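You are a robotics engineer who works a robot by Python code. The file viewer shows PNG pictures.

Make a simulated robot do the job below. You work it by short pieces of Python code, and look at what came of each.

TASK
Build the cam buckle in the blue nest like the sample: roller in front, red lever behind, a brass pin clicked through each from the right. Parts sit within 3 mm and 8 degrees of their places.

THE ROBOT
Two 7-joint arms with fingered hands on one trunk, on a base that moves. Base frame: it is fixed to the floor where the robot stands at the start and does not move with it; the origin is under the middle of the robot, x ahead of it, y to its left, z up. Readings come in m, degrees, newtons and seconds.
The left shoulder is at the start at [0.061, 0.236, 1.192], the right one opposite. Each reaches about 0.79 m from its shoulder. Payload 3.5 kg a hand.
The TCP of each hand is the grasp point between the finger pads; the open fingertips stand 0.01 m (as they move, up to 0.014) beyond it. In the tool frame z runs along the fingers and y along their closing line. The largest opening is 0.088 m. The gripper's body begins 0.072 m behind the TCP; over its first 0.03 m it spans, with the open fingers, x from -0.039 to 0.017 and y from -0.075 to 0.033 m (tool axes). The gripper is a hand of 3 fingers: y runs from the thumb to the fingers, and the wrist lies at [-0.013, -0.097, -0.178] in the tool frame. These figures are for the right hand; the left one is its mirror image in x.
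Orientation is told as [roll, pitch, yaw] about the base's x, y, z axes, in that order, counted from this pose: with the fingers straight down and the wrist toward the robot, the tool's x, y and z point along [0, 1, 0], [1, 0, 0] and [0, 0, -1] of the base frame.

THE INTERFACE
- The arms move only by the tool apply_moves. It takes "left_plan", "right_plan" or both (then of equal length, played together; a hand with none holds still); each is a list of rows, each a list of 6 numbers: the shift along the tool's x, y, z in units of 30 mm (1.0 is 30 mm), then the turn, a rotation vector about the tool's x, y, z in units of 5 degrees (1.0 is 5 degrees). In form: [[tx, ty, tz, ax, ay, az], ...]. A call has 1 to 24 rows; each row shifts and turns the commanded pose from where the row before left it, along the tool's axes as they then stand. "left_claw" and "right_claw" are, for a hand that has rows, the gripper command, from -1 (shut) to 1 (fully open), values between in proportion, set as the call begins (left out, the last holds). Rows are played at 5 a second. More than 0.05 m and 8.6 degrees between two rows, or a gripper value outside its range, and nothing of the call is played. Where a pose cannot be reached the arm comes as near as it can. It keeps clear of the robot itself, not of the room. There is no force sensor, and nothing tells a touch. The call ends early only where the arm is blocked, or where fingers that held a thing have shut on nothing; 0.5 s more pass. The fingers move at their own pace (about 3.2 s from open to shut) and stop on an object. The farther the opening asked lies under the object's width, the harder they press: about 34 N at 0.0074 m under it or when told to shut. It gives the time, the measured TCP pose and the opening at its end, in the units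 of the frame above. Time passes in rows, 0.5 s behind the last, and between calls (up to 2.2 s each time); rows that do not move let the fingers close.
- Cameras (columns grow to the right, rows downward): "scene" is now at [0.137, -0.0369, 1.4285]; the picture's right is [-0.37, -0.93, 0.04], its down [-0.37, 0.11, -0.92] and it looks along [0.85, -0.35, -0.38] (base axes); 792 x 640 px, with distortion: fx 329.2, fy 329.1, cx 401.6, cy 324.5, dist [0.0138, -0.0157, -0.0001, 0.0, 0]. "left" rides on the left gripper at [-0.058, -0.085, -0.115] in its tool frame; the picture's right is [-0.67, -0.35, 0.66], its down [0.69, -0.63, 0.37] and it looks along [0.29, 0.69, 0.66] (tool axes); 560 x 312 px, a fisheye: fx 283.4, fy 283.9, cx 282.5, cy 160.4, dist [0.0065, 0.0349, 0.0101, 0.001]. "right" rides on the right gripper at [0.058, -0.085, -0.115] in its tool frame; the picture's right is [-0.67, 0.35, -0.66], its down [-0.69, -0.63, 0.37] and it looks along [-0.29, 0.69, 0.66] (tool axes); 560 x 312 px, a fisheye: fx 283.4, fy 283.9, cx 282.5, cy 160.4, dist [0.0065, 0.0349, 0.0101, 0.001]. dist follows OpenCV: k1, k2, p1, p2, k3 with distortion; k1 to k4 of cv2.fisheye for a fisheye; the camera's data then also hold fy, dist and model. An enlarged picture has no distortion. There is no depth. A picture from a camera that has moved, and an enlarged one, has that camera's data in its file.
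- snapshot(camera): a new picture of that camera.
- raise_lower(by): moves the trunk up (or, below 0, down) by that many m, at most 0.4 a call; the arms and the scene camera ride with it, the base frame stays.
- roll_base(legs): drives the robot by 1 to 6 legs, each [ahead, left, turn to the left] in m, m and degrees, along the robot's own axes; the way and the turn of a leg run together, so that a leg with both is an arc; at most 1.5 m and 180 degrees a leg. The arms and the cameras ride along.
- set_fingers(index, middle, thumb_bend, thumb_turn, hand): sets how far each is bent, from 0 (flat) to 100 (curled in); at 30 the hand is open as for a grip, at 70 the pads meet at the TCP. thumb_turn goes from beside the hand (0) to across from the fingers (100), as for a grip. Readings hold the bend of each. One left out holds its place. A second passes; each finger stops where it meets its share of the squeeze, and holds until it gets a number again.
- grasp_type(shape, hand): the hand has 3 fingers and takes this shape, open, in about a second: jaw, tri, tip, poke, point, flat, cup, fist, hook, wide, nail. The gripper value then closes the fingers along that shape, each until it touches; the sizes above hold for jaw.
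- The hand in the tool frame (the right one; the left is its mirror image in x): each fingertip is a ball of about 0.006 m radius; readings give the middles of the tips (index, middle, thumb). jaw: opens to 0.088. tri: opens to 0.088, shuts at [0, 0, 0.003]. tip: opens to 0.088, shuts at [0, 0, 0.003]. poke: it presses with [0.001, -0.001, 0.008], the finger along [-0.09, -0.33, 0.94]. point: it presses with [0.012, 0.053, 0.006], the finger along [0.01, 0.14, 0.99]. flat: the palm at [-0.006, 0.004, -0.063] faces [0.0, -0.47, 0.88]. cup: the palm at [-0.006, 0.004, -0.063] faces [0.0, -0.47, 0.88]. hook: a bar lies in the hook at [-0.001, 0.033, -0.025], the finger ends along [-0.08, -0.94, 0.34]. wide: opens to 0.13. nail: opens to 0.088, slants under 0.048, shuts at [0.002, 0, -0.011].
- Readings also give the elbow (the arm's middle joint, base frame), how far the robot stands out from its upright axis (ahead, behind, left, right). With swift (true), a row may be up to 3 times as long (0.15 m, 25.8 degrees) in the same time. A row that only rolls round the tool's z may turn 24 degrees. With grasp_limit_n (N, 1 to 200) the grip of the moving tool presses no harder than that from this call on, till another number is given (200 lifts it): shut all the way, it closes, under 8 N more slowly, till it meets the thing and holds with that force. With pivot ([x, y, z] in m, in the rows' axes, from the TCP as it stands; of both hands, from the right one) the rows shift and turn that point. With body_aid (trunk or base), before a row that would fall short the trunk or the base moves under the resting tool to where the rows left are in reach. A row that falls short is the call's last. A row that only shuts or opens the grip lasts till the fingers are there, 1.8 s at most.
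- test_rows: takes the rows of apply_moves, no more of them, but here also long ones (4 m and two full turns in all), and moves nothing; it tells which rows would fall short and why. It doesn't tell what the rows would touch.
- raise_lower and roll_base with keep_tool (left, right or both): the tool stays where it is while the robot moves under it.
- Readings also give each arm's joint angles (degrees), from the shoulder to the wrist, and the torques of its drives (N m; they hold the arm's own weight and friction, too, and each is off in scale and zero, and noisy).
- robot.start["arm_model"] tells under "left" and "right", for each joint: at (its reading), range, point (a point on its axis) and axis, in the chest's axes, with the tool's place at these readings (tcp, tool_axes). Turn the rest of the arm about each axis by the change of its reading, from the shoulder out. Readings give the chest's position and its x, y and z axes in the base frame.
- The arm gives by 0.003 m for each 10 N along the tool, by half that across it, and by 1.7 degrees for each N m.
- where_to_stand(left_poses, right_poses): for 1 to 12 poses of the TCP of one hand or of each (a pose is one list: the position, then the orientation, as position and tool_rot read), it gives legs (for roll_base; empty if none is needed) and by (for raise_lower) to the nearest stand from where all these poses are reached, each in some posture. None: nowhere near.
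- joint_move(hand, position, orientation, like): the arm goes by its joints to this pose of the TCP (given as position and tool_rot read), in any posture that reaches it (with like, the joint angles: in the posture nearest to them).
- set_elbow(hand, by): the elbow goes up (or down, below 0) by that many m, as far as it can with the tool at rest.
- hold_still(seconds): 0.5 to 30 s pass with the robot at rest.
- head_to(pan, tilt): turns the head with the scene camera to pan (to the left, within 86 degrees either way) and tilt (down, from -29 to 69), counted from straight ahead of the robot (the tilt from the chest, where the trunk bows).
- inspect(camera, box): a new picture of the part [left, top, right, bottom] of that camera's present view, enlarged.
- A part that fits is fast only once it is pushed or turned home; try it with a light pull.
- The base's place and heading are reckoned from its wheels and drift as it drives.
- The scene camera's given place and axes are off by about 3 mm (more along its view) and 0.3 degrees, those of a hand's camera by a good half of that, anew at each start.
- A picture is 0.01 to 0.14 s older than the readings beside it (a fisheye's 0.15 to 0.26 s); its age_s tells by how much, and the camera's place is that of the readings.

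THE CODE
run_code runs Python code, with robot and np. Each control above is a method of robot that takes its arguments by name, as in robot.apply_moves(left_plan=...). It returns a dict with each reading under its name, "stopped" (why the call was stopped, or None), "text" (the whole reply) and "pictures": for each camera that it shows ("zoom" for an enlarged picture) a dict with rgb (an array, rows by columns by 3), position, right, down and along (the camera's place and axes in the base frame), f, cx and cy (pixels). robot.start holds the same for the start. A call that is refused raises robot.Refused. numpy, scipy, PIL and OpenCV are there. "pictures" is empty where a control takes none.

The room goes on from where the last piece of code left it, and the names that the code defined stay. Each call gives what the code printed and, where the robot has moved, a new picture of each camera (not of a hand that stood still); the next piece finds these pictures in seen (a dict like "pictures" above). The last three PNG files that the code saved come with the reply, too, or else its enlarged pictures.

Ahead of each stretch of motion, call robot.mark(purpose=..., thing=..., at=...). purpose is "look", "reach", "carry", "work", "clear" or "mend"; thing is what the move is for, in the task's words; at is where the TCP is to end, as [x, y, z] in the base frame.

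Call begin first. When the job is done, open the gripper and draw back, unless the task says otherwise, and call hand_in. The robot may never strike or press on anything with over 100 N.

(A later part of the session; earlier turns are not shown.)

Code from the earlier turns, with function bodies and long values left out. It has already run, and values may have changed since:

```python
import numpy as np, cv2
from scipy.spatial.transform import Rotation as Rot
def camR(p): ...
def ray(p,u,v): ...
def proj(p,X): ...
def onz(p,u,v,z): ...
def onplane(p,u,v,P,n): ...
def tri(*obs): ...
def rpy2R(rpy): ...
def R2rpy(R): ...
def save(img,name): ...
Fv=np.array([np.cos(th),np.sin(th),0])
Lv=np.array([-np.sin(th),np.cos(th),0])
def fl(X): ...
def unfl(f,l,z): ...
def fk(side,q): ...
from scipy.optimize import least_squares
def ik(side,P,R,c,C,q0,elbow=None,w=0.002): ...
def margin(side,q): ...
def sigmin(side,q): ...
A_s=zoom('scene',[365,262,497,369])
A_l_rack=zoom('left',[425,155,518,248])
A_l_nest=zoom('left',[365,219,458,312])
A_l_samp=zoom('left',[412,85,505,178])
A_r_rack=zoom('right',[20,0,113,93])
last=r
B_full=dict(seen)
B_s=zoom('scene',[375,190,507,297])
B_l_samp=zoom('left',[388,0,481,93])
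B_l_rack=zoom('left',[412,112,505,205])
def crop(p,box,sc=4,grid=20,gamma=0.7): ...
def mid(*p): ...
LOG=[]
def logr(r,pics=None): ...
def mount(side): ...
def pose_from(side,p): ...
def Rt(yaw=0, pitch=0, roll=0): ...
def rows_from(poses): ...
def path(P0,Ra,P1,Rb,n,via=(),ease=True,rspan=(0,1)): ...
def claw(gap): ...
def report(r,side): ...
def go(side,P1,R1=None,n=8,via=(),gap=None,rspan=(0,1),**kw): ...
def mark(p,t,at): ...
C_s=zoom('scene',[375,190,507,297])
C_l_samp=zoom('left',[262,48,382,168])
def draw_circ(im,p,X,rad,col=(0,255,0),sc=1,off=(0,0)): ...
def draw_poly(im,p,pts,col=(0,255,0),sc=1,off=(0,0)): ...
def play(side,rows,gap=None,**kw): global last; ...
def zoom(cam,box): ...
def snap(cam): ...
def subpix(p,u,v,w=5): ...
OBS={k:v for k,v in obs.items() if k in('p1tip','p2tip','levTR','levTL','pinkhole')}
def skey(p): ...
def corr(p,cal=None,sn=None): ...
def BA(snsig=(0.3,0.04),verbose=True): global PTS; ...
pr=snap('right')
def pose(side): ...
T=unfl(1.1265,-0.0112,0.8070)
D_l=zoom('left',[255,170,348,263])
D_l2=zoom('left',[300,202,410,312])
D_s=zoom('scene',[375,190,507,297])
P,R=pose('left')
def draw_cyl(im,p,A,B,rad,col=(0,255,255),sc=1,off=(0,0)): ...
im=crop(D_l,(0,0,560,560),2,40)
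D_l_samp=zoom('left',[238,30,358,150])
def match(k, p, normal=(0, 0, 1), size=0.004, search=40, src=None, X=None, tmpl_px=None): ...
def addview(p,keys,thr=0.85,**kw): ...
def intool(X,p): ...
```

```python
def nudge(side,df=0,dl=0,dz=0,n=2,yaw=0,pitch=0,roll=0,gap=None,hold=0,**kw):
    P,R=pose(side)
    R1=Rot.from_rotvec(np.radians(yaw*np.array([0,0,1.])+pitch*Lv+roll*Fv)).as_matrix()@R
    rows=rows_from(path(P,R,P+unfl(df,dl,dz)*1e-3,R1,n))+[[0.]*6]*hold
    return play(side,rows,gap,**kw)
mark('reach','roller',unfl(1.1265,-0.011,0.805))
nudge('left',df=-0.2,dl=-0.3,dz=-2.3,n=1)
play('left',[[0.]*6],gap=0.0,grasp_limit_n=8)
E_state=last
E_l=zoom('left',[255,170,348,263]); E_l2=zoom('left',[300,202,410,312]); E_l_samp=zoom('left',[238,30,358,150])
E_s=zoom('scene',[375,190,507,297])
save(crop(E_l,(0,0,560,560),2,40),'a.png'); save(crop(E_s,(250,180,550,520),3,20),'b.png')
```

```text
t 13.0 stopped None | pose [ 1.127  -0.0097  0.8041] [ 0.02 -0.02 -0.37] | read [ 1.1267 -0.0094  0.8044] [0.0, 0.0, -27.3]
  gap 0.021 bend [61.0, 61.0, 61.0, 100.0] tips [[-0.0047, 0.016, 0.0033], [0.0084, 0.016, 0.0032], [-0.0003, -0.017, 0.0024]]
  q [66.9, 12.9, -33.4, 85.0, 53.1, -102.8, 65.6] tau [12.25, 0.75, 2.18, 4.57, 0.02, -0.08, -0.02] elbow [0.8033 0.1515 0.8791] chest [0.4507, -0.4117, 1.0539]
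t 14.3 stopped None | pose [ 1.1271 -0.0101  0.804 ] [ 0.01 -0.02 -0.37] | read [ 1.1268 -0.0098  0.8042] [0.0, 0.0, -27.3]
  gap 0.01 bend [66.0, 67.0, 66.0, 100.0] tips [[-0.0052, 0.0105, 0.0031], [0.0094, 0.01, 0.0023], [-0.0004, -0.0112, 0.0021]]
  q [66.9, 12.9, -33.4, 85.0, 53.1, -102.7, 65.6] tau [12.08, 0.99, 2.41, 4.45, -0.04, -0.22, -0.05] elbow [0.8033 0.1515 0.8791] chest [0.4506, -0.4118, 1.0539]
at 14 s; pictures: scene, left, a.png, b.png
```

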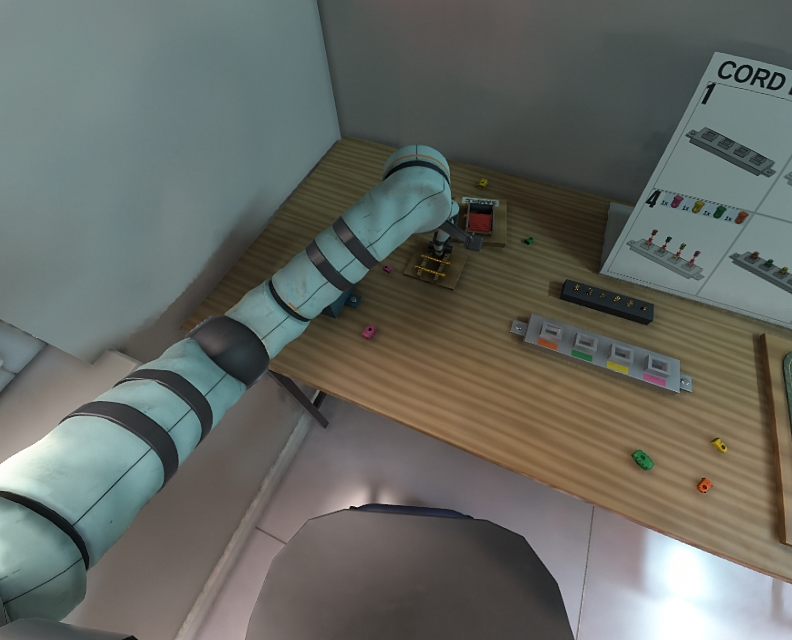

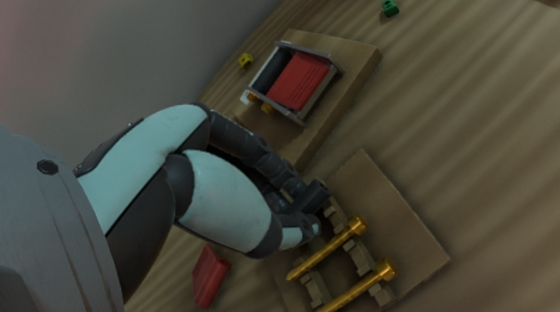

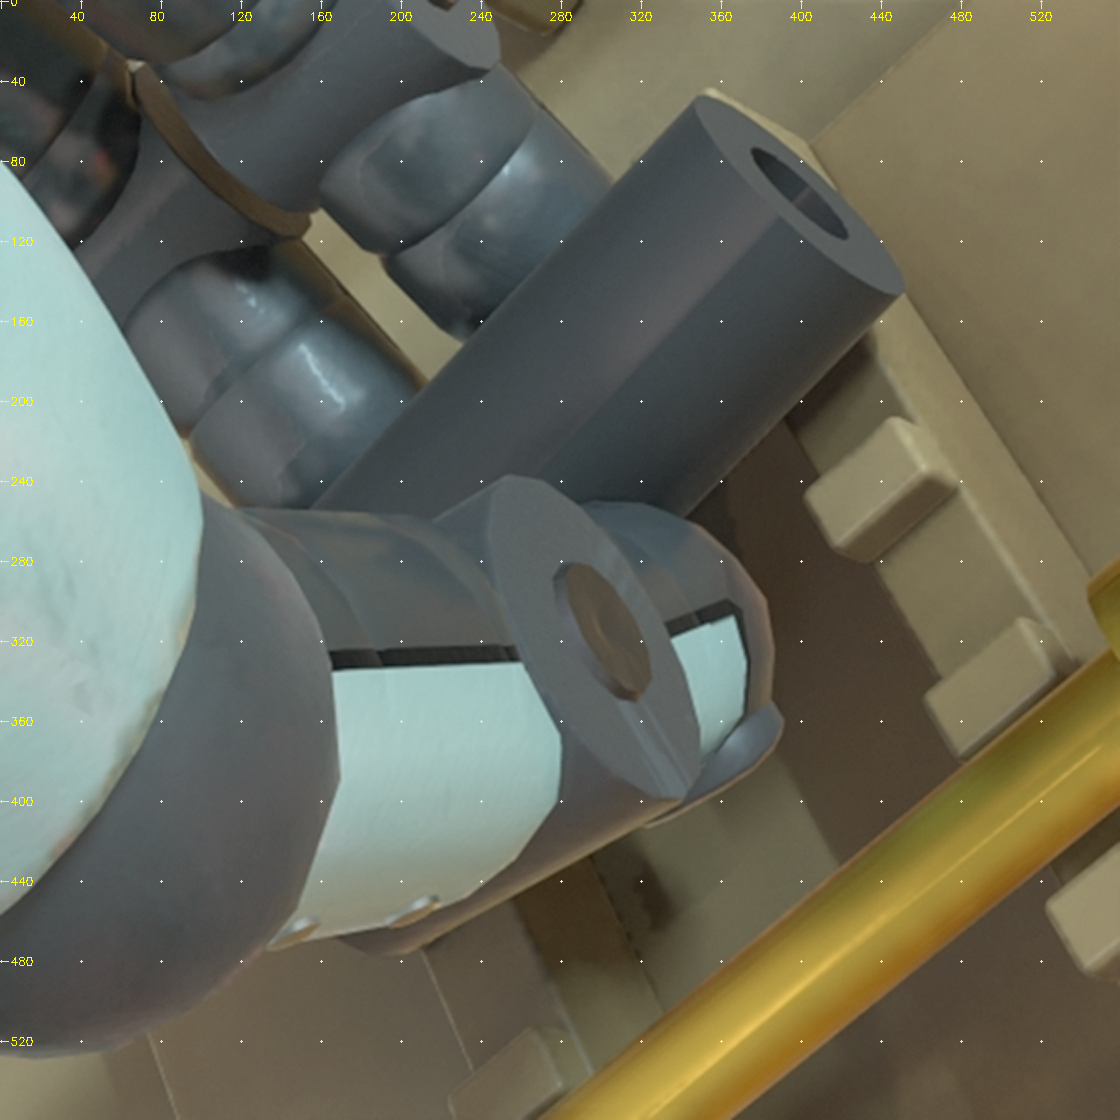

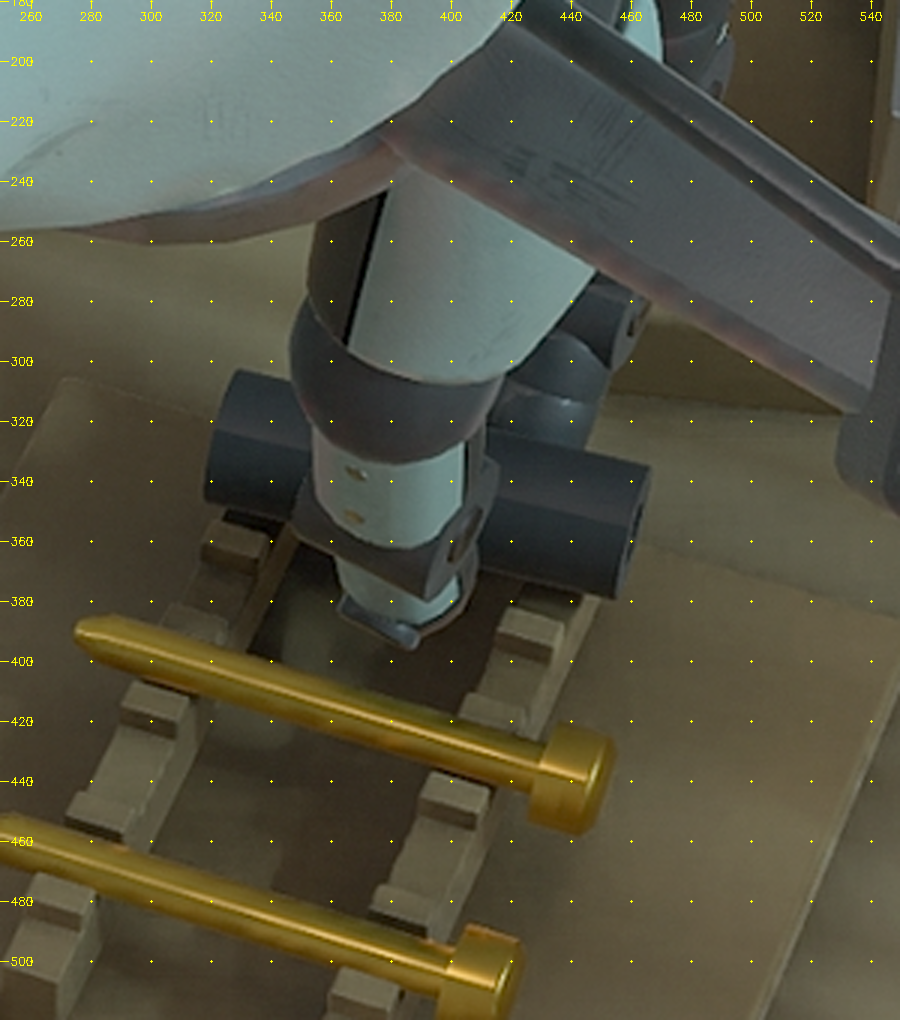

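```python
C=np.array(last['chest axes']).T; c=np.array(last['chest position'])
def simpath(side,q0,poses,W=None):
    q=np.array(q0,float); out=[]
    p0,Rr0,_,_=fk(side,q); off=p0-C.T@(poses[0][0]-c)
    for P,R in poses:
        for it in range(3):
            p,Rr,pts,ax=fk(side,q); J=np.vstack([np.cross(ax,p-pts).T,ax.T])
            e=np.r_[C.T@(P-c)+off-p,Rot.from_matrix(C.T@R@Rr.T).as_rotvec()]
            q=q+np.degrees(np.linalg.pinv(J)@e)
        out.append((q.copy(),fl(C@fk(side,q)[2][3]+c)))
    return out
o=simpath('left',[75.1,-15.8,17.5,97.1,46.4,-164.3,72.3],path(unfl(1.0682,0.0838,0.9411),rpy2R([0.07,7.86,-8.58]),unfl(1.130,-0.009,0.842),Rt(),60,via=[unfl(1.130,-0.009,0.902)]))
print('min-norm replay',o[-1])
P,R=pose('left')
for n,uv in dict(BLo=(115,336),BLi=(123,335),BRi=(252.5,307),BRo=(262.5,305),Ro2=(357,559),Ri2=(346,559),Li2=(192,559)).items(): print(n,fl(onz(corr(A_l_nest),*uv,0.833)))
T=unfl(0.959,0.132,0.860)
pp=path(P,R,T,Rt(-3.5),60,via=[P+[0,0,0.1],T+[0,0,0.04]])
o=simpath('left',last['left_joint angles'],pp); print(o[-1])
# elbow circle
q=o[-1][0].copy()
for sg in (1,-1):
    q=o[-1][0].copy(); nprev=None
    for i in range(41):
        p,Rr,pts,ax=fk('left',q); J=np.vstack([np.cross(ax,p-pts).T,ax.T]); n=np.linalg.svd(J)[2][-1]
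        if nprev is None: n=n*np.sign(n[1])*sg
        elif n@nprev<0: n=-n
        nprev=n
        if i%10==0: print(sg,q.round(0),fl(C@pts[3]+c))
        q=q+n*1.2
sB=B_full['scene']
for uv in [(152,370),(135,351),(80,440),(181,327),(370,405)]: print(uv,fl(onz(sB,*uv,0.835)),fl(onz(sB,*uv,0.805)),fl(onz(sB,*uv,0.78)))
```

```text
min-norm replay (array([  65.0124,   -1.5235,  -14.129 ,   85.186 ,   43.3958, -114.9999,   55.1456]), array([0.805 , 0.0869, 0.865 ]))
BLo [1.0209 0.1537 0.833 ]
BLi [1.0206 0.151  0.833 ]
BRi [1.0204 0.1086 0.833 ]
BRo [1.0203 0.1055 0.833 ]
Ro2 [0.9551 0.1068 0.833 ]
Ri2 [0.9554 0.1096 0.833 ]
Li2 [0.9596 0.1521 0.833 ]
(array([  44.9458,   33.5717,  -10.5563,  128.4333,   87.2393, -132.8469,   73.4957]), array([0.6882, 0.2627, 0.84  ]))
1 [  45.   34.  -11.  128.   87. -133.   73.] [0.6882 0.2627 0.84  ]
1 [  47.   41.  -15.  129.   86. -125.   74.] [0.6823 0.29   0.8634]
1 [  49.   48.  -20.  129.   86. -116.   75.] [0.6774 0.3135 0.8901]
1 [  52.   54.  -25.  129.   85. -109.   76.] [0.6736 0.3326 0.9191]
1 [  56.   60.  -31.  129.   84. -101.   76.] [0.671  0.3472 0.949 ]
-1 [  45.   34.  -11.  128.   87. -133.   73.] [0.6882 0.2627 0.84  ]
-1 [  44.   26.   -6.  128.   88. -141.   73.] [0.6946 0.2321 0.8206]
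-1 [  43.   19.   -2.  128.   89. -150.   72.] [0.7017 0.1991 0.8059]
-1 [  43.   12.    2.  128.   90. -158.   72.] [0.7093 0.1646 0.7964]
-1 [  44.    4.    6.  128.   91. -167.   72.] [0.717  0.13   0.7921]
(152, 370) [0.7572 0.2657 0.835 ] [0.759  0.2938 0.805 ] [0.7606 0.3172 0.78  ]
(135, 351) [0.77  0.308 0.835] [0.7728 0.3393 0.805 ] [0.7752 0.3653 0.78  ]
(80, 440) [0.6538 0.2827 0.835 ] [0.648 0.312 0.805] [0.6431 0.3365 0.78  ]
(181, 327) [0.8236 0.2747 0.835 ] [0.8305 0.3034 0.805 ] [0.8362 0.3274 0.78  ]
(370, 405) [ 0.8221 -0.021   0.835 ] [ 0.8289 -0.0144  0.805 ] [ 0.8345 -0.0089  0.78  ]
at 14 s; pictures: none, as the robot has not moved
```

```python
C_hi=np.array([[0.9832,-0.1492,-0.1047],[0.1503,0.9886,0.0018],[0.1032,-0.0175,0.9945]]).T; c_hi=np.array([0.403,-0.4043,1.1834])
C_lo=np.array(last['chest axes']).T; c_lo=np.array(last['chest position'])
def chest_at(d):
    s_=d/0.12; rv=Rot.from_matrix(C_hi@C_lo.T).as_rotvec()
    return c_lo+(c_hi-c_lo)*s_, Rot.from_rotvec(rv*s_).as_matrix()@Rot.from_matrix(C_lo).as_matrix()
def room_clear(X):
    f,l,z=fl(X)
    d=lambda *a: np.linalg.norm(np.maximum(a,0))
    return min(d(f-0.765,0.29-l,z-0.84,0.80-z), d(0.735-f,0.345-l), d(0.43-l), d(0.83-f,z-0.782,0.75-z))
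def arm_clear(pts):
    return min(room_clear(a+(b-a)*t) for a,b in [(pts[1],pts[3]),(pts[3],pts[5])] for t in np.linspace(0,1,15))
for d in (0.06,0.08,0.10):
    c,C=chest_at(d); print('raise',d)
    for nm,T_,R_ in [('nest',unfl(0.959,0.132,0.826),Rt(-3)),('lever',unfl(1.15,0.098,0.786),Rt(24))]:
        q0,e,pts=ik('left',T_,R_,c,C,last['left_joint angles'],w=0.02); print(nm,round(e,2),q0.round(0),fl(pts[3]),round(arm_clear(pts),3))
        if nm=='lever': continue
        q=q0.copy(); nprev=None
        for i in range(81):
            p,Rr,pts,ax=fk('left',q); J=np.vstack([np.cross(ax,p-pts).T,ax.T]); n=np.linalg.svd(J)[2][-1]
            if nprev is None: n=n*np.sign(n[1])
            elif n@nprev<0: n=-n
            nprev=n
            if i%16==0: print('    ',q.round(0),fl(C@pts[3]+c),round(arm_clear(pts@C.T+c),3))
            q=q+n*1.2
```

```text
raise 0.06
nest 0.01 [ 34.  37. -24. 118.  62. -99.  55.] [0.623  0.2662 0.897 ] 0.062
     [ 34.  37. -24. 118.  62. -99.  55.] [0.623  0.2662 0.897 ] 0.062
     [ 39.  47. -34. 118.  63. -90.  62.] [0.6286 0.304  0.94  ] 0.093
     [ 47.  56. -45. 118.  63. -81.  68.] [0.6382 0.3291 0.9853] 0.073
     [ 56.  62. -57. 119.  62. -73.  73.] [0.65   0.3428 1.0285] 0.059
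     [ 66.  66. -70. 119.  60. -66.  78.] [0.6629 0.3479 1.0678] 0.049
     [ 77.  67. -84. 119.  57. -60.  84.] [0.6763 0.3466 1.1035] 0.041
lever 0.01 [ 64.  15. -36.  60.  39. -84.  73.] [0.783  0.1581 0.9551] 0.174
raise 0.08
nest 0.01 [ 32.  37. -26. 114.  59. -93.  52.] [0.6131 0.2626 0.918 ] 0.083
     [ 32.  37. -26. 114.  59. -93.  52.] [0.6131 0.2626 0.918 ] 0.083
     [ 38.  47. -37. 114.  60. -84.  59.] [0.621  0.2991 0.9598] 0.099
     [ 46.  54. -49. 114.  59. -76.  66.] [0.6329 0.3232 1.0035] 0.079
     [ 55.  60. -61. 115.  58. -69.  72.] [0.6468 0.3363 1.0453] 0.064
     [ 65.  63. -74. 115.  56. -62.  78.] [0.6618 0.3409 1.0837] 0.054
     [ 75.  65. -87. 115.  53. -56.  84.] [0.6773 0.339  1.1189] 0.045
lever 0.01 [ 64.  13. -39.  53.  37. -76.  71.] [0.7802 0.1475 0.9815] 0.182
raise 0.1
nest 0.01 [ 31.  37. -29. 110.  56. -87.  50.] [0.6051 0.2594 0.9401] 0.105
     [ 31.  37. -29. 110.  56. -87.  50.] [0.6051 0.2594 0.9401] 0.105
     [ 37.  46. -40. 110.  56. -79.  57.] [0.6152 0.2941 0.9805] 0.104
     [ 45.  53. -52. 110.  56. -71.  64.] [0.629  0.3169 1.0225] 0.085
     [ 54.  58. -65. 111.  55. -64.  71.] [0.6448 0.3292 1.0627] 0.069
     [ 64.  61. -78. 111.  52. -58.  78.] [0.6616 0.3331 1.1   ] 0.059
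     [ 74.  62. -91. 111.  49. -52.  85.] [0.679  0.3304 1.1344] 0.05
lever 0.02 [ 64.  10. -41.  44.  36. -68.  69.] [0.7797 0.1324 1.0105] 0.182
at 14 s; pictures: none, as the robot has not moved
```

```python
mark('carry','roller',unfl(1.127,-0.010,0.90))
nudge('left',dz=15,n=3)
last=robot.raise_lower(by=0.08); logr(last,{'left':snap('left'),'right':snap('right')}); report(last,'left'); report(last,'right')
F_l=zoom('left',[255,170,348,263])
save(crop(F_l,(0,0,560,560),2,40),'a.png')
```

```text
t 15.4 stopped None | pose [ 1.1263 -0.0104  0.8181] [-0.08  0.07 -0.38] | read [ 1.1264 -0.0115  0.8195] [0.0, 0.0, -27.3]
  gap 0.0092 bend [66.0, 66.0, 66.0, 100.0] tips [[-0.0039, 0.0115, 0.0034], [0.0094, 0.01, 0.0023], [-0.0004, -0.0112, 0.0021]]
  q [67.9, 12.7, -32.3, 86.0, 54.8, -105.7, 66.7] tau [13.16, 0.53, 2.44, 4.67, 0.12, -0.26, -0.12] elbow [0.8092 0.152  0.8863] chest [0.4507, -0.4117, 1.0539]
t 16.9 stopped None | pose [ 1.1261 -0.0094  0.8977] [ 0.14 -0.14 -0.37] | read [ 1.1264 -0.011   0.8971] [0.1, -0.2, -27.4]
  gap 0.0092 bend [66.0, 66.0, 66.0, 100.0] tips [[-0.0039, 0.0115, 0.0034], [0.0094, 0.01, 0.0023], [-0.0004, -0.0112, 0.0021]]
  q [61.0, 2.7, -22.3, 74.4, 43.2, -98.9, 52.0] tau [12.83, 0.76, 1.25, 5.23, 0.16, -0.12, -0.02] elbow [0.7761 0.1046 0.9703] chest [0.4164, -0.4068, 1.1431]
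t 16.9 stopped None | pose [ 1.0453 -0.4215  1.0525] [ 0.37  0.14 18.4 ] | read [ 1.0459 -0.4211  1.053 ] [0.3, 0.2, -8.6]
  gap 0.0877 bend [30.0, 30.0, 30.0, 97.0] tips [[0.0047, 0.0487, 0.002], [-0.0086, 0.0504, 0.0022], [-0.0001, -0.0502, 0.0006]]
  q [-17.5, 94.1, 41.9, 126.3, -121.1, 82.7, -166.5] tau [4.8, 8.18, 5.64, -0.44, -0.21, -0.08, -0.01] elbow [ 0.7635 -0.6707  1.1741] chest [0.4164, -0.4068, 1.1431]
at 17 s; pictures: scene, right, left, a.png
```

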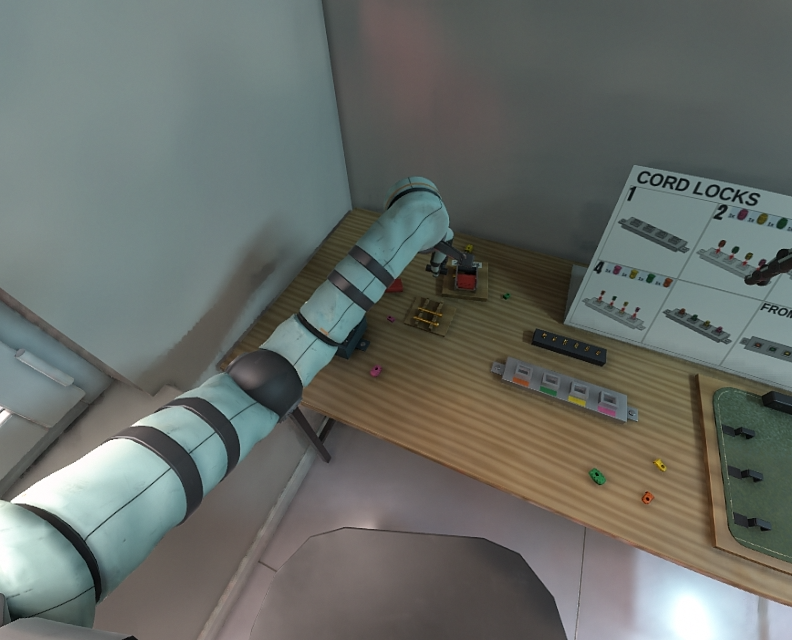

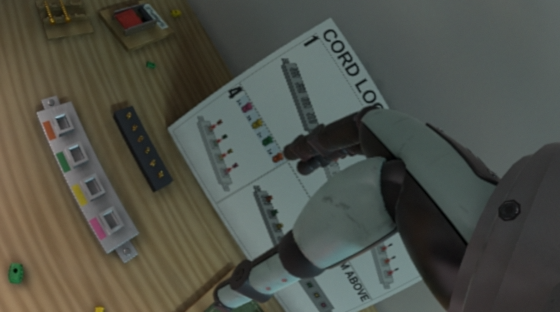

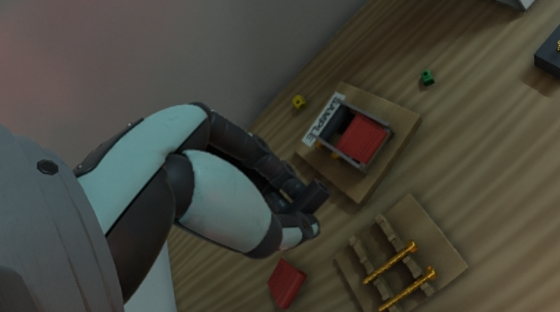

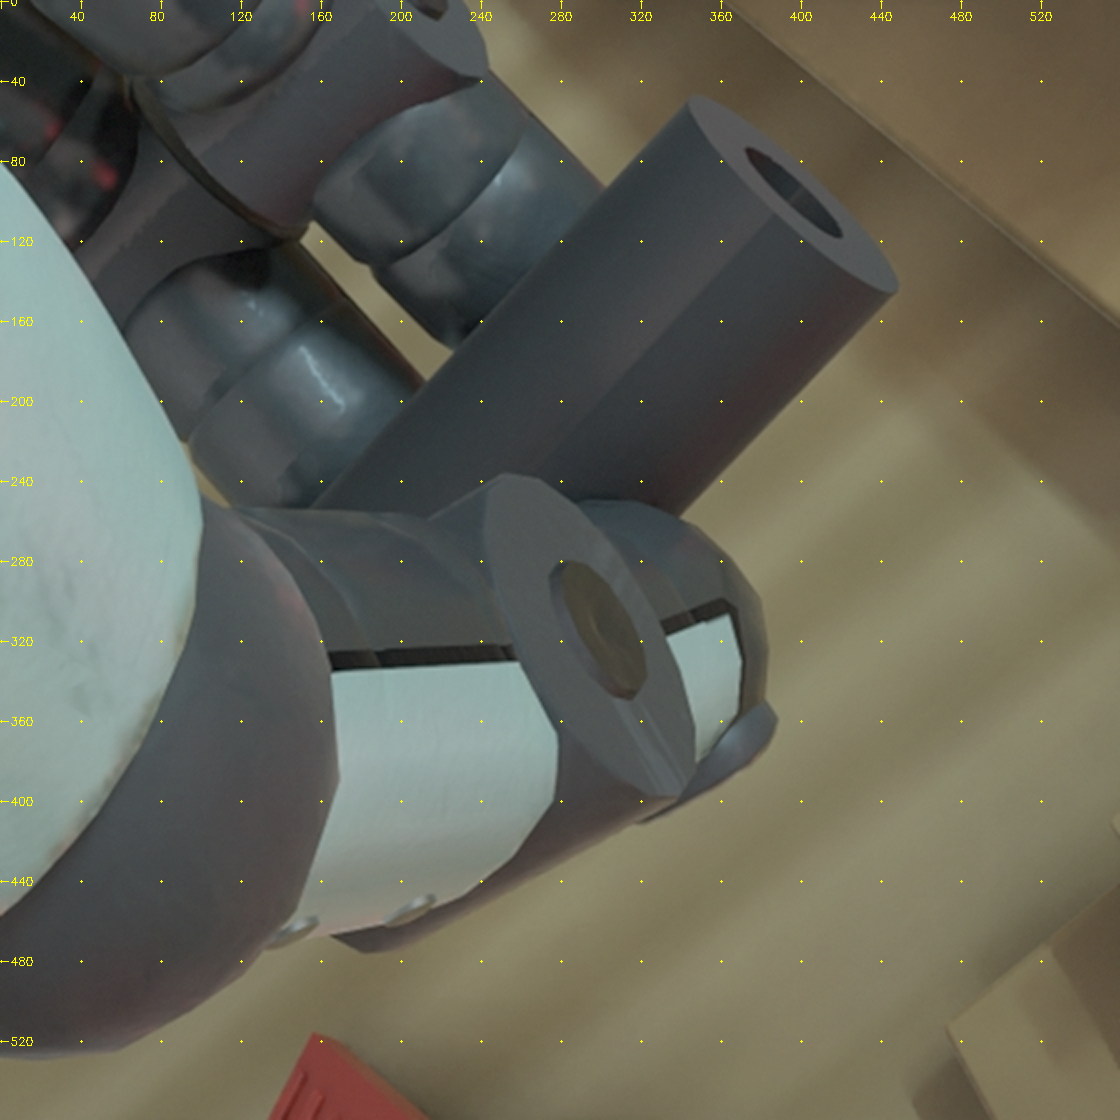

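```python
F_l_samp=zoom('left',[288,75,398,185]); F_l_rack=zoom('left',[340,202,450,312]); F_l_lev=zoom('left',[245,219,338,312])
F_r=zoom('right',[30,0,190,90]); F_s=zoom('scene',[375,235,507,342])
lug=['p1tip','p2tip','lugR1','lugL1','lugR3','lugL3','lugR5','lugL2']; lab=['lblA','lblB','lblC','lblD','yel','sfar','snear']
import io,contextlib
with contextlib.redirect_stdout(io.StringIO()):
    addview(F_l_rack,lug); addview(F_l_samp,lab,size=0.002); addview(E_l2,lug); addview(E_l_samp,lab,size=0.002)
    addview(F_s,lug+lab+['pinkhole'],thr=0.9,search=12); addview(F_r,lug+lab,thr=0.9,search=10)
BA(snsig=(0.8,0.12))
from scipy.ndimage import map_coordinates
def edge_search(p,uv,nrm,w):
    if '_g' not in p: p['_g']=cv2.GaussianBlur(np.sqrt(p['rgb'].astype(np.float32)),(0,0),1.0)
    g=p['_g']; t=np.arange(-w-1,w+1.01,0.5); tg=np.stack([-nrm[:,1],nrm[:,0]],1); prof=0
    for a in (-2,-1,0,1,2):
        pts=uv[:,None]+t[None,:,None]*nrm[:,None]+a*tg[:,None]
        prof=prof+np.stack([map_coordinates(g[...,ch],[pts[...,1],pts[...,0]],order=1,mode='nearest') for ch in range(3)],-1)/5
    gr=np.linalg.norm(prof[:,4:]-prof[:,:-4],axis=-1); tt=t[2:-2]
    i=np.clip((gr*(1-0.4*(tt/w)**2)).argmax(1),1,len(tt)-2); k=np.arange(len(i)); a,b,c_=gr[k,i-1],gr[k,i],gr[k,i+1]
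    off=tt[i]+0.5*np.clip(0.5*(a-c_)/(a-2*b+c_-1e-9),-1,1)
    return uv+off[:,None]*nrm,b
def fit_edges(model,x0,pics,prior,ws=(14,7,4,3),thr=0.12,extra=None,sig=1.0):
    # model(x,i,cam) -> list of 3D polylines ; pics: list of (corrected picture, mask function or None)
    x=np.array(x0,float); x0=x.copy(); prior=np.array(prior,float)
    for w in ws:
        data=[]
        for i,(p,mk) in enumerate(pics):
            U=[proj(p,l) for l in model(x,i,p['position'])]; Tn=np.vstack([np.gradient(u,axis=0) for u in U]); U=np.vstack(U)
            Tn/=np.linalg.norm(Tn,axis=1)[:,None]+1e-12; N=np.stack([-Tn[:,1],Tn[:,0]],1); H,W=p['rgb'].shape[:2]
            E,st=edge_search(p,U,N,w); ok=(U[:,0]>4)&(U[:,0]<W-5)&(U[:,1]>4)&(U[:,1]<H-5)&(st>thr)
            if mk is not None: ok&=mk(U)
            data.append((ok,E,N))
        def res(x):
            out=[((proj(p,np.vstack(model(x,i,p['position'])))-E)*N).sum(1)[ok]/sig for i,((p,_),(ok,E,N)) in enumerate(zip(pics,data))]
            res.n=sum(len(o) for o in out); out.append((x-x0)/prior)
            if extra: out.append(extra(x))
            return np.concatenate(out)
        o=least_squares(res,x,loss='cauchy',f_scale=max(1.0,w/4)); x=o.x
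    f=res(x)[:res.n]; sd=np.sqrt(np.diag(np.linalg.pinv(o.jac.T@o.jac)))
    print('fit',x.round(2),'sd',sd.round(2),'n',res.n,'med',np.median(abs(f*sig)).round(2))
    return x,data
def show_fit(model,x,pics,data,i,sc=2,box=None):
    p=pics[i][0]; H,W=p['rgb'].shape[:2]; box=box or (0,0,W,H); im=crop(p,box,sc,0); off=np.array(box[:2])
    for l in model(x,i,p['position']): draw_poly(im,p,l,(0,255,255),sc,off)
    if data:
        ok,E,N=data[i]
        for e in E[ok]: cv2.circle(im,tuple(int(v) for v in np.round((e-off+.5)*sc-.5)),2,(255,0,255),-1)
    return im
def outside(*polys):
    polys=[np.array(p,np.float32) for p in polys]
    return lambda U: np.array([all(cv2.pointPolygonTest(p,(float(u),float(v)),False)<0 for p in polys) for u,v in U])
def cyl_basis(A,ax,cam):
    v=cam-A; v=v-ax*(v@ax); D=np.linalg.norm(v); v=v/D; return v,np.cross(ax,v),D
def sil(A,ax,s0,s1,rad,cam,n=25):
    v,w,D=cyl_basis(A,ax,cam)
    return [A+np.outer(np.linspace(s0,s1,n),ax)+rad*(v*rad/D+sg*w*np.sqrt(1-rad*rad/D/D)) for sg in(1,-1)]
def ring(A,ax,rad,cam,a0=0,a1=360,n=30):
    v,w,D=cyl_basis(A,ax,cam); t=np.radians(np.linspace(a0,a1,n)); return A+rad*(np.outer(np.cos(t),v)+np.outer(np.sin(t),w))
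def toolcam(p):
    # the picture's camera expressed in the tool frame
    P,R=pose_from(p['cam'],corr(p,np.zeros(6))); q=corr(p)
    return reframe(q,P,R)
def reframe(q,P,R):
    q=dict(q); q['position']=R.T@(q['position']-P)
    for k in('right','down','along'): q[k]=R.T@q[k]
    return q
def dirx(a,b): d=np.array([1,np.tan(np.radians(a)),np.tan(np.radians(b))]); return d/np.linalg.norm(d)
def roller_model(x,i,cam):
    A=x[:3]*1e-3; ax=dirx(x[3],x[4]); r_=x[5]*1e-3
    return sil(A,ax,0.001,0.036,r_,cam)+[ring(A,ax,r_,cam,n=50),ring(A,ax,x[6]*1e-3,cam)]
pD=[(toolcam(D_l),outside([(0,90),(115,280),(250,305),(280,290),(350,300),(430,360),(430,560),(0,560)]))]
xD,dD=fit_edges(roller_model,[-19.3,-0.07,6,-0.35,0,6.3,2.7],pD,[.15,.15,.15,.2,.2,1,1])
pF=[(toolcam(F_l),outside([(0,70),(110,240),(210,250),(255,228),(330,250),(400,320),(400,560),(0,560)]))]
xF,dF=fit_edges(roller_model,[-19.3,0.5,3.7,-4,0,xD[5],xD[6]],pF,[2,2,2,4,4,.005,.005])
save(np.hstack([show_fit(roller_model,xD,pD,dD,0,1.3),show_fit(roller_model,xF,pF,dF,0,1.3)]),'a.png'); save(F_s['rgb'],'b.png'); save(np.hstack([F_l_lev['rgb'],F_l_rack['rgb']]),'c.png')
```

```text
rms px 0.53 tips [-1.8  5.2  3.4 -5.5 -0.1  1.9  1.   5.1 -0.3 -8.6]
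scene [-1.15 -1.01  3.88 -0.1   0.07  0.08] +- [1.51 1.42 1.75 0.14 0.14 0.14]
left [ 0.24  2.06 -0.71 -0.13  0.07  0.02] +- [0.38 0.52 1.47 0.12 0.11 0.12]
right [ 0.21 -0.42  0.17  0.08 -0.07 -0.13] +- [0.59 0.63 1.57 0.13 0.13 0.11]
left [ 0.87   -0.4499  1.2606] [ 0.26  0.06 -0.46  0.    0.08  0.05]
left [ 0.8975 -0.5324  1.0135] [-0.26 -1.1  -2.66  0.17 -0.09 -0.11]
left [ 0.8978 -0.5335  0.9222] [-1.31 -0.57 -0.91 -0.09 -0.01  0.03]
left [ 0.8982 -0.5338  0.9202] [ 0.32  0.08  0.34 -0.06 -0.01 -0.01]
left [ 0.9011 -0.5356  0.9589] [-0.04  1.3   1.01  0.03 -0.02  0.06]
left [ 0.9149 -0.4571  1.0681] [ 0.36 -0.1   3.3  -0.04  0.05 -0.02]
right [ 0.6641 -0.7806  1.1681] [-0.07 -0.09 -0.27  0.06 -0.04 -0.01]
right [ 0.6644 -0.7788  1.209 ] [-0.12  0.49  0.21 -0.06 -0.01 -0.05]
scene [ 0.5258 -0.4177  1.3857] [-0.04 -0.14 -0.01  0.02  0.01  0.04]
scene [ 0.5481 -0.421   1.3394] [-0.11  0.04 -0.24  0.02  0.01 -0.  ]
scene [ 0.6032 -0.4292  1.235 ] [ 0.07  0.02  0.35 -0.06 -0.01 -0.02]
p1tip [1.1001 0.0165 0.7976] [1.15 0.55 1.56]
p2tip [1.0738 0.0166 0.798 ] [1.12 0.57 1.58]
levTR [1.1798 0.0898 0.7828] [1.41 0.65 1.73]
levTL [1.1654 0.1205 0.7836] [1.53 0.71 1.91]
pinkhole [1.0631 0.0666 0.7863] [1.16 0.65 1.64]
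lblA [ 1.2909 -0.0736  0.7919] [1.51 0.67 1.64]
lblB [ 1.2734 -0.0776  0.7919] [1.48 0.64 1.63]
lblC [ 1.2756 -0.005   0.7918] [1.55 0.62 1.65]
lblD [ 1.2575 -0.0091  0.7921] [1.51 0.61 1.64]
yel [ 1.333  -0.0304  0.7898] [1.71 0.74 1.71]
sfar [ 1.1904 -0.0853  0.8112] [1.26 0.57 1.53]
snear [ 1.1792 -0.0388  0.8118] [1.26 0.53 1.53]
rolR [ 1.1267 -0.0295  0.8016] [1.17 0.52 1.55]
lugR1 [ 1.1165 -0.0242  0.7974] [1.16 0.52 1.55]
lugL1 [1.1166 0.0058 0.798 ] [1.17 0.54 1.57]
lugR3 [ 1.0941 -0.024   0.7982] [1.12 0.52 1.55]
lugL3 [1.0942 0.0061 0.798 ] [1.13 0.54 1.54]
lugR5 [ 1.0688 -0.0238  0.798 ] [1.08 0.53 1.55]
lugL2 [1.105  0.0061 0.7979] [1.16 0.54 1.6 ]
fit [-19.26  -0.19   6.04  -0.11  -0.14   6.51   2.98] sd [0.05 0.11 0.16 0.13 0.15 0.02 0.04] n 116 med 0.18
fit [-19.     1.21   2.91  -5.11  -0.55   6.51   2.98] sd [0.11 0.25 0.34 0.14 0.15 0.   0.  ] n 108 med 0.11
at 17 s; pictures: a.png, b.png, c.png
```

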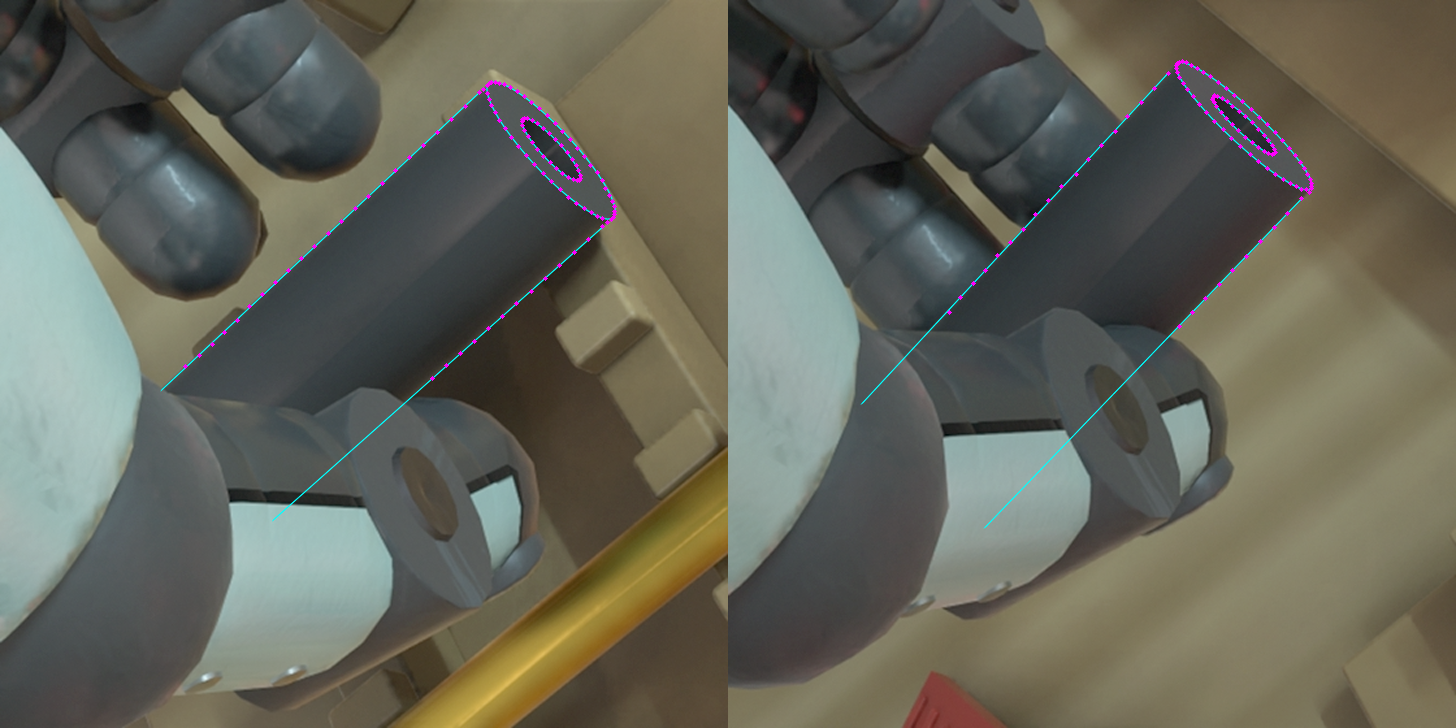

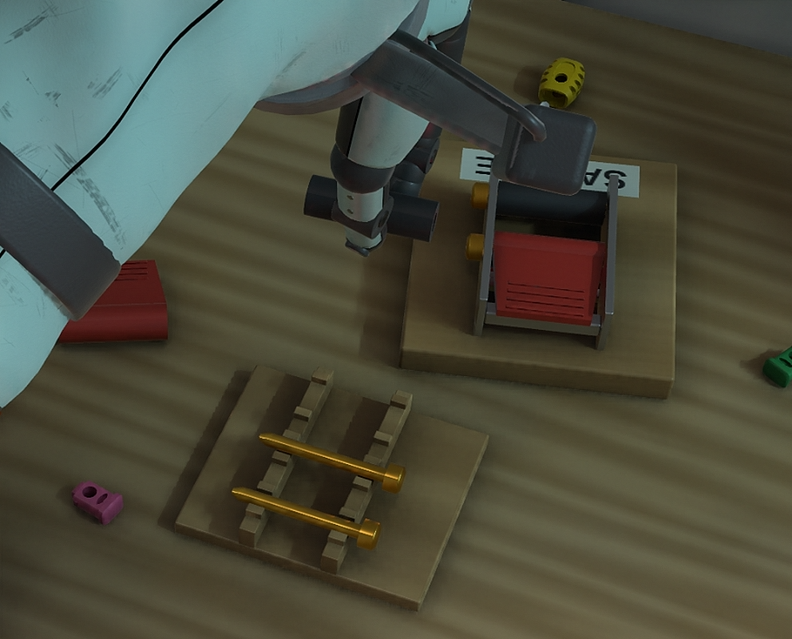

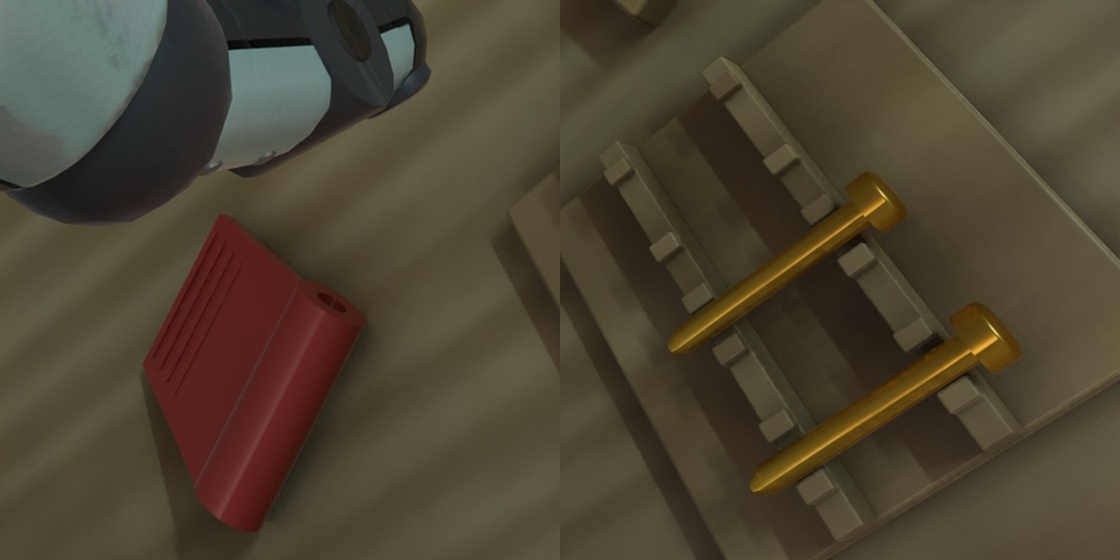

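```python
RT=np.array([Fv,Lv,[0,0,1.]]).T
def tabcam(p): return reframe(corr(p),np.zeros(3),RT)
def dirl(yaw,tilt=0): a=np.radians(yaw); b=np.radians(tilt); return np.array([-np.sin(a)*np.cos(b),np.cos(a)*np.cos(b),np.sin(b)])
def roller_w(x,i,cam):
    A=x[:3]*1e-3; ax=dirl(x[3]); r_=x[4]*1e-3; L_=x[5]*1e-3
    return sil(A,ax,0.001,L_-.001,r_,cam)+[ring(A,ax,r_,cam,-80,80,20),ring(A+L_*ax,ax,r_,cam,-80,80,20)]
pp=[(tabcam(B_l_rack),None),(tabcam(B_s),None),(tabcam(A_l_rack),None),(tabcam(A_r_rack),None)]
xr,dr=fit_edges(roller_w,[1126.7,-29.5,801.6,0,6.5,41],pp,[2,2,2,2,1,3],ws=(5,3,2))
T=unfl(0.956,0.129,0.868)
mark('carry','roller',T)
P,R=pose('left')
go('left',T,Rt(-5.3,0,-0.5),n=12,via=[T+[0,0,0.035]])
G_l=zoom('left',[255,170,348,263]); G_l2=zoom('left',[262,140,402,280])
save(crop(G_l2,(0,0,560,560),2,40),'a.png')
sc_=snap('scene'); uv=proj(sc_,unfl(0.98,0.13,0.84))[0]; print(uv)
G_s=zoom('scene',[uv[0]-66,uv[1]-53,uv[0]+66,uv[1]+54]); save(G_s['rgb'],'b.png')
```

```text
fit [1127.09  -29.24  801.43   -0.52    6.46   40.89] sd [0.07 0.04 0.1  0.15 0.04 0.05] n 359 med 0.41
t 19.6 stopped None | pose [0.9553 0.1293 0.8677] [-0.9   0.2  -5.42] | read [0.9567 0.1299 0.867 ] [-0.9, 0.2, -32.4]
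  gap 0.01 bend [67.0, 66.0, 65.0, 100.0] tips [[-0.0046, 0.0103, 0.0034], [0.0094, 0.01, 0.0023], [0.0011, -0.0108, 0.002]]
  q [31.6, 29.5, -16.0, 116.6, 66.6, -107.3, 49.6] tau [7.6, 2.72, 1.85, 4.87, 0.18, -0.1, -0.03] elbow [0.6254 0.238  0.9051] chest [0.417, -0.4065, 1.1424]
[340.7312 322.1442]
at 20 s; pictures: scene, left, a.png, b.png
```

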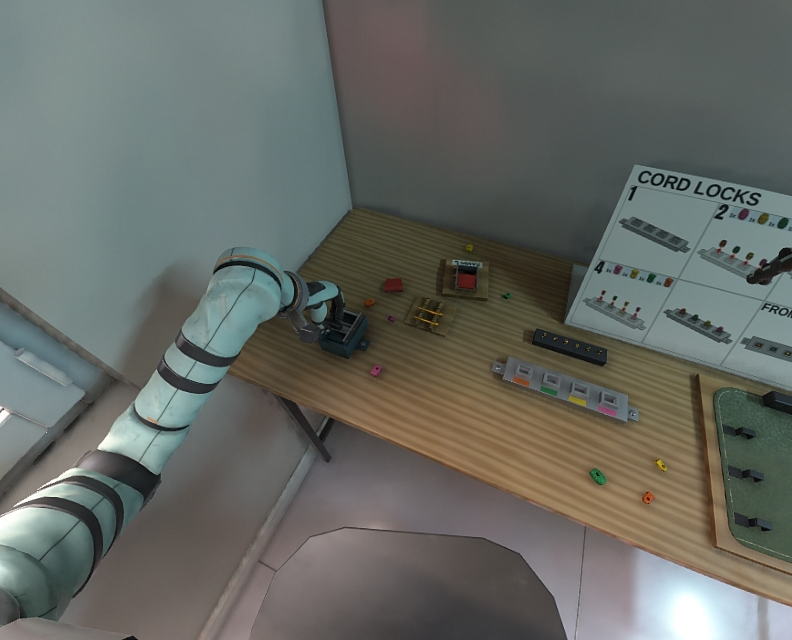

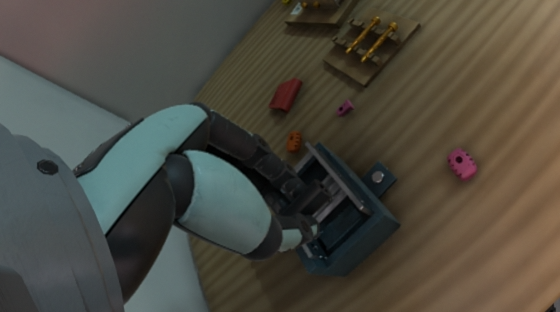

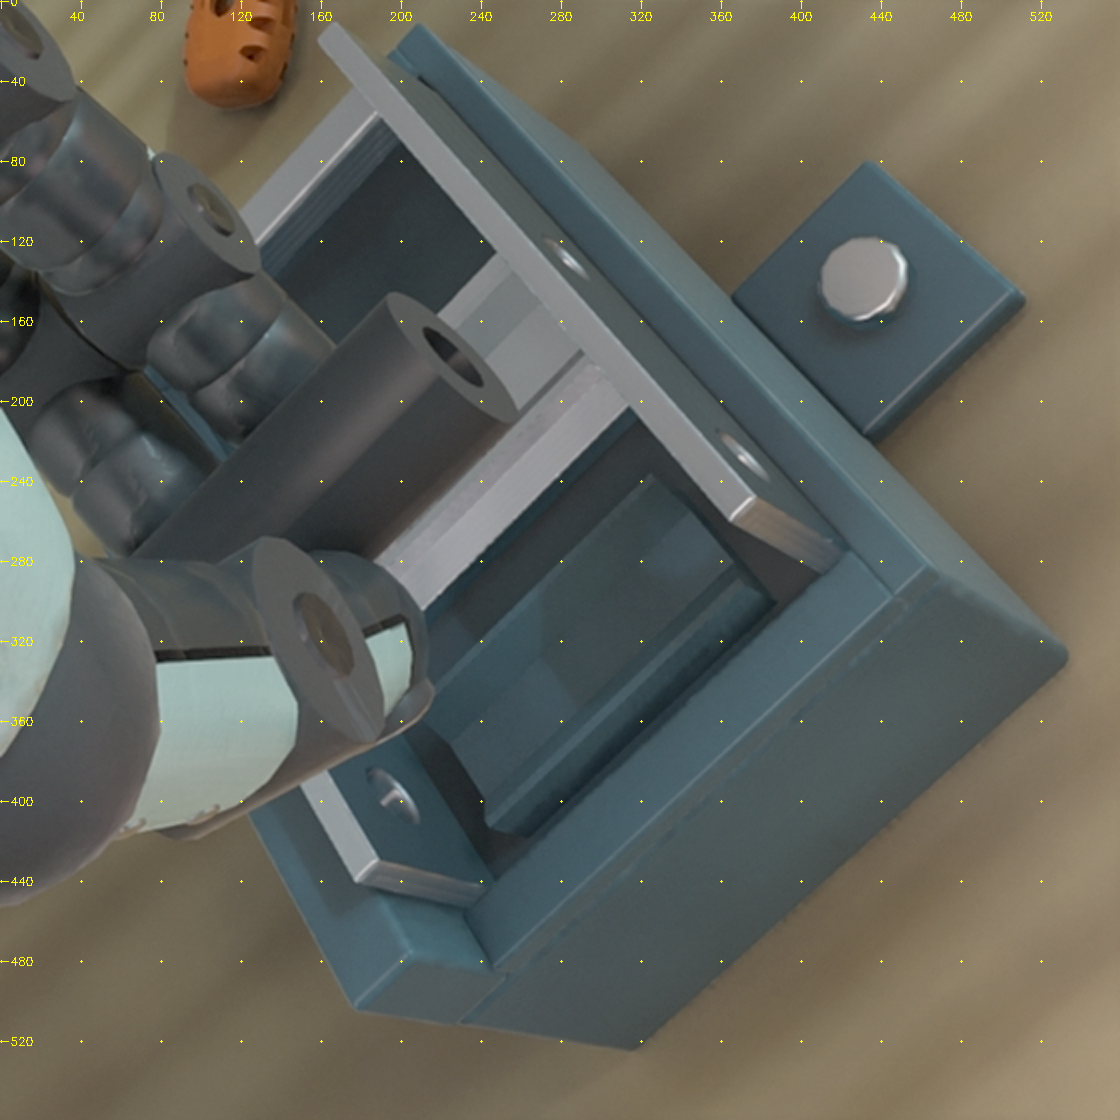

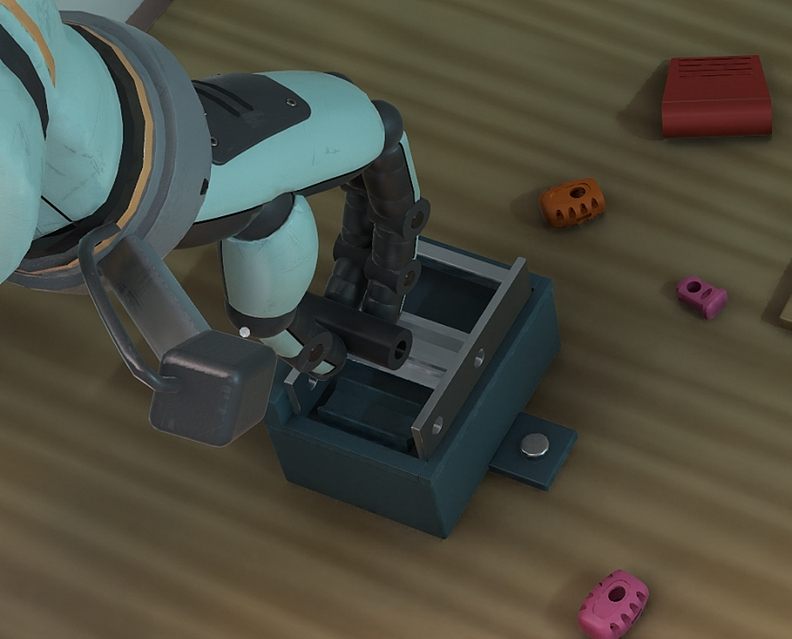

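```python
G_l_rack=zoom('left',[325,0,425,100]); G_l_lev=zoom('left',[262,65,358,161]); G_l_pink=zoom('left',[410,120,503,213])
save(crop(G_s,(255,220,595,550),3.3,20),'a.png')
save(np.hstack([G_l_rack['rgb'],G_l_lev['rgb'],G_l_pink['rgb']]),'b.png')
pG=[(toolcam(G_l),pF[0][1])]
xG,dG=fit_edges(roller_model,xF,pG,[2,2,2,4,4,.005,.005],ws=(6,3,3))
```

```text
fit [-19.43  -1.08   1.18  -2.22   0.46   6.51   2.98] sd [0.13 0.29 0.4  0.15 0.15 0.01 0.01] n 108 med 0.11
at 20 s; pictures: a.png, b.png
```

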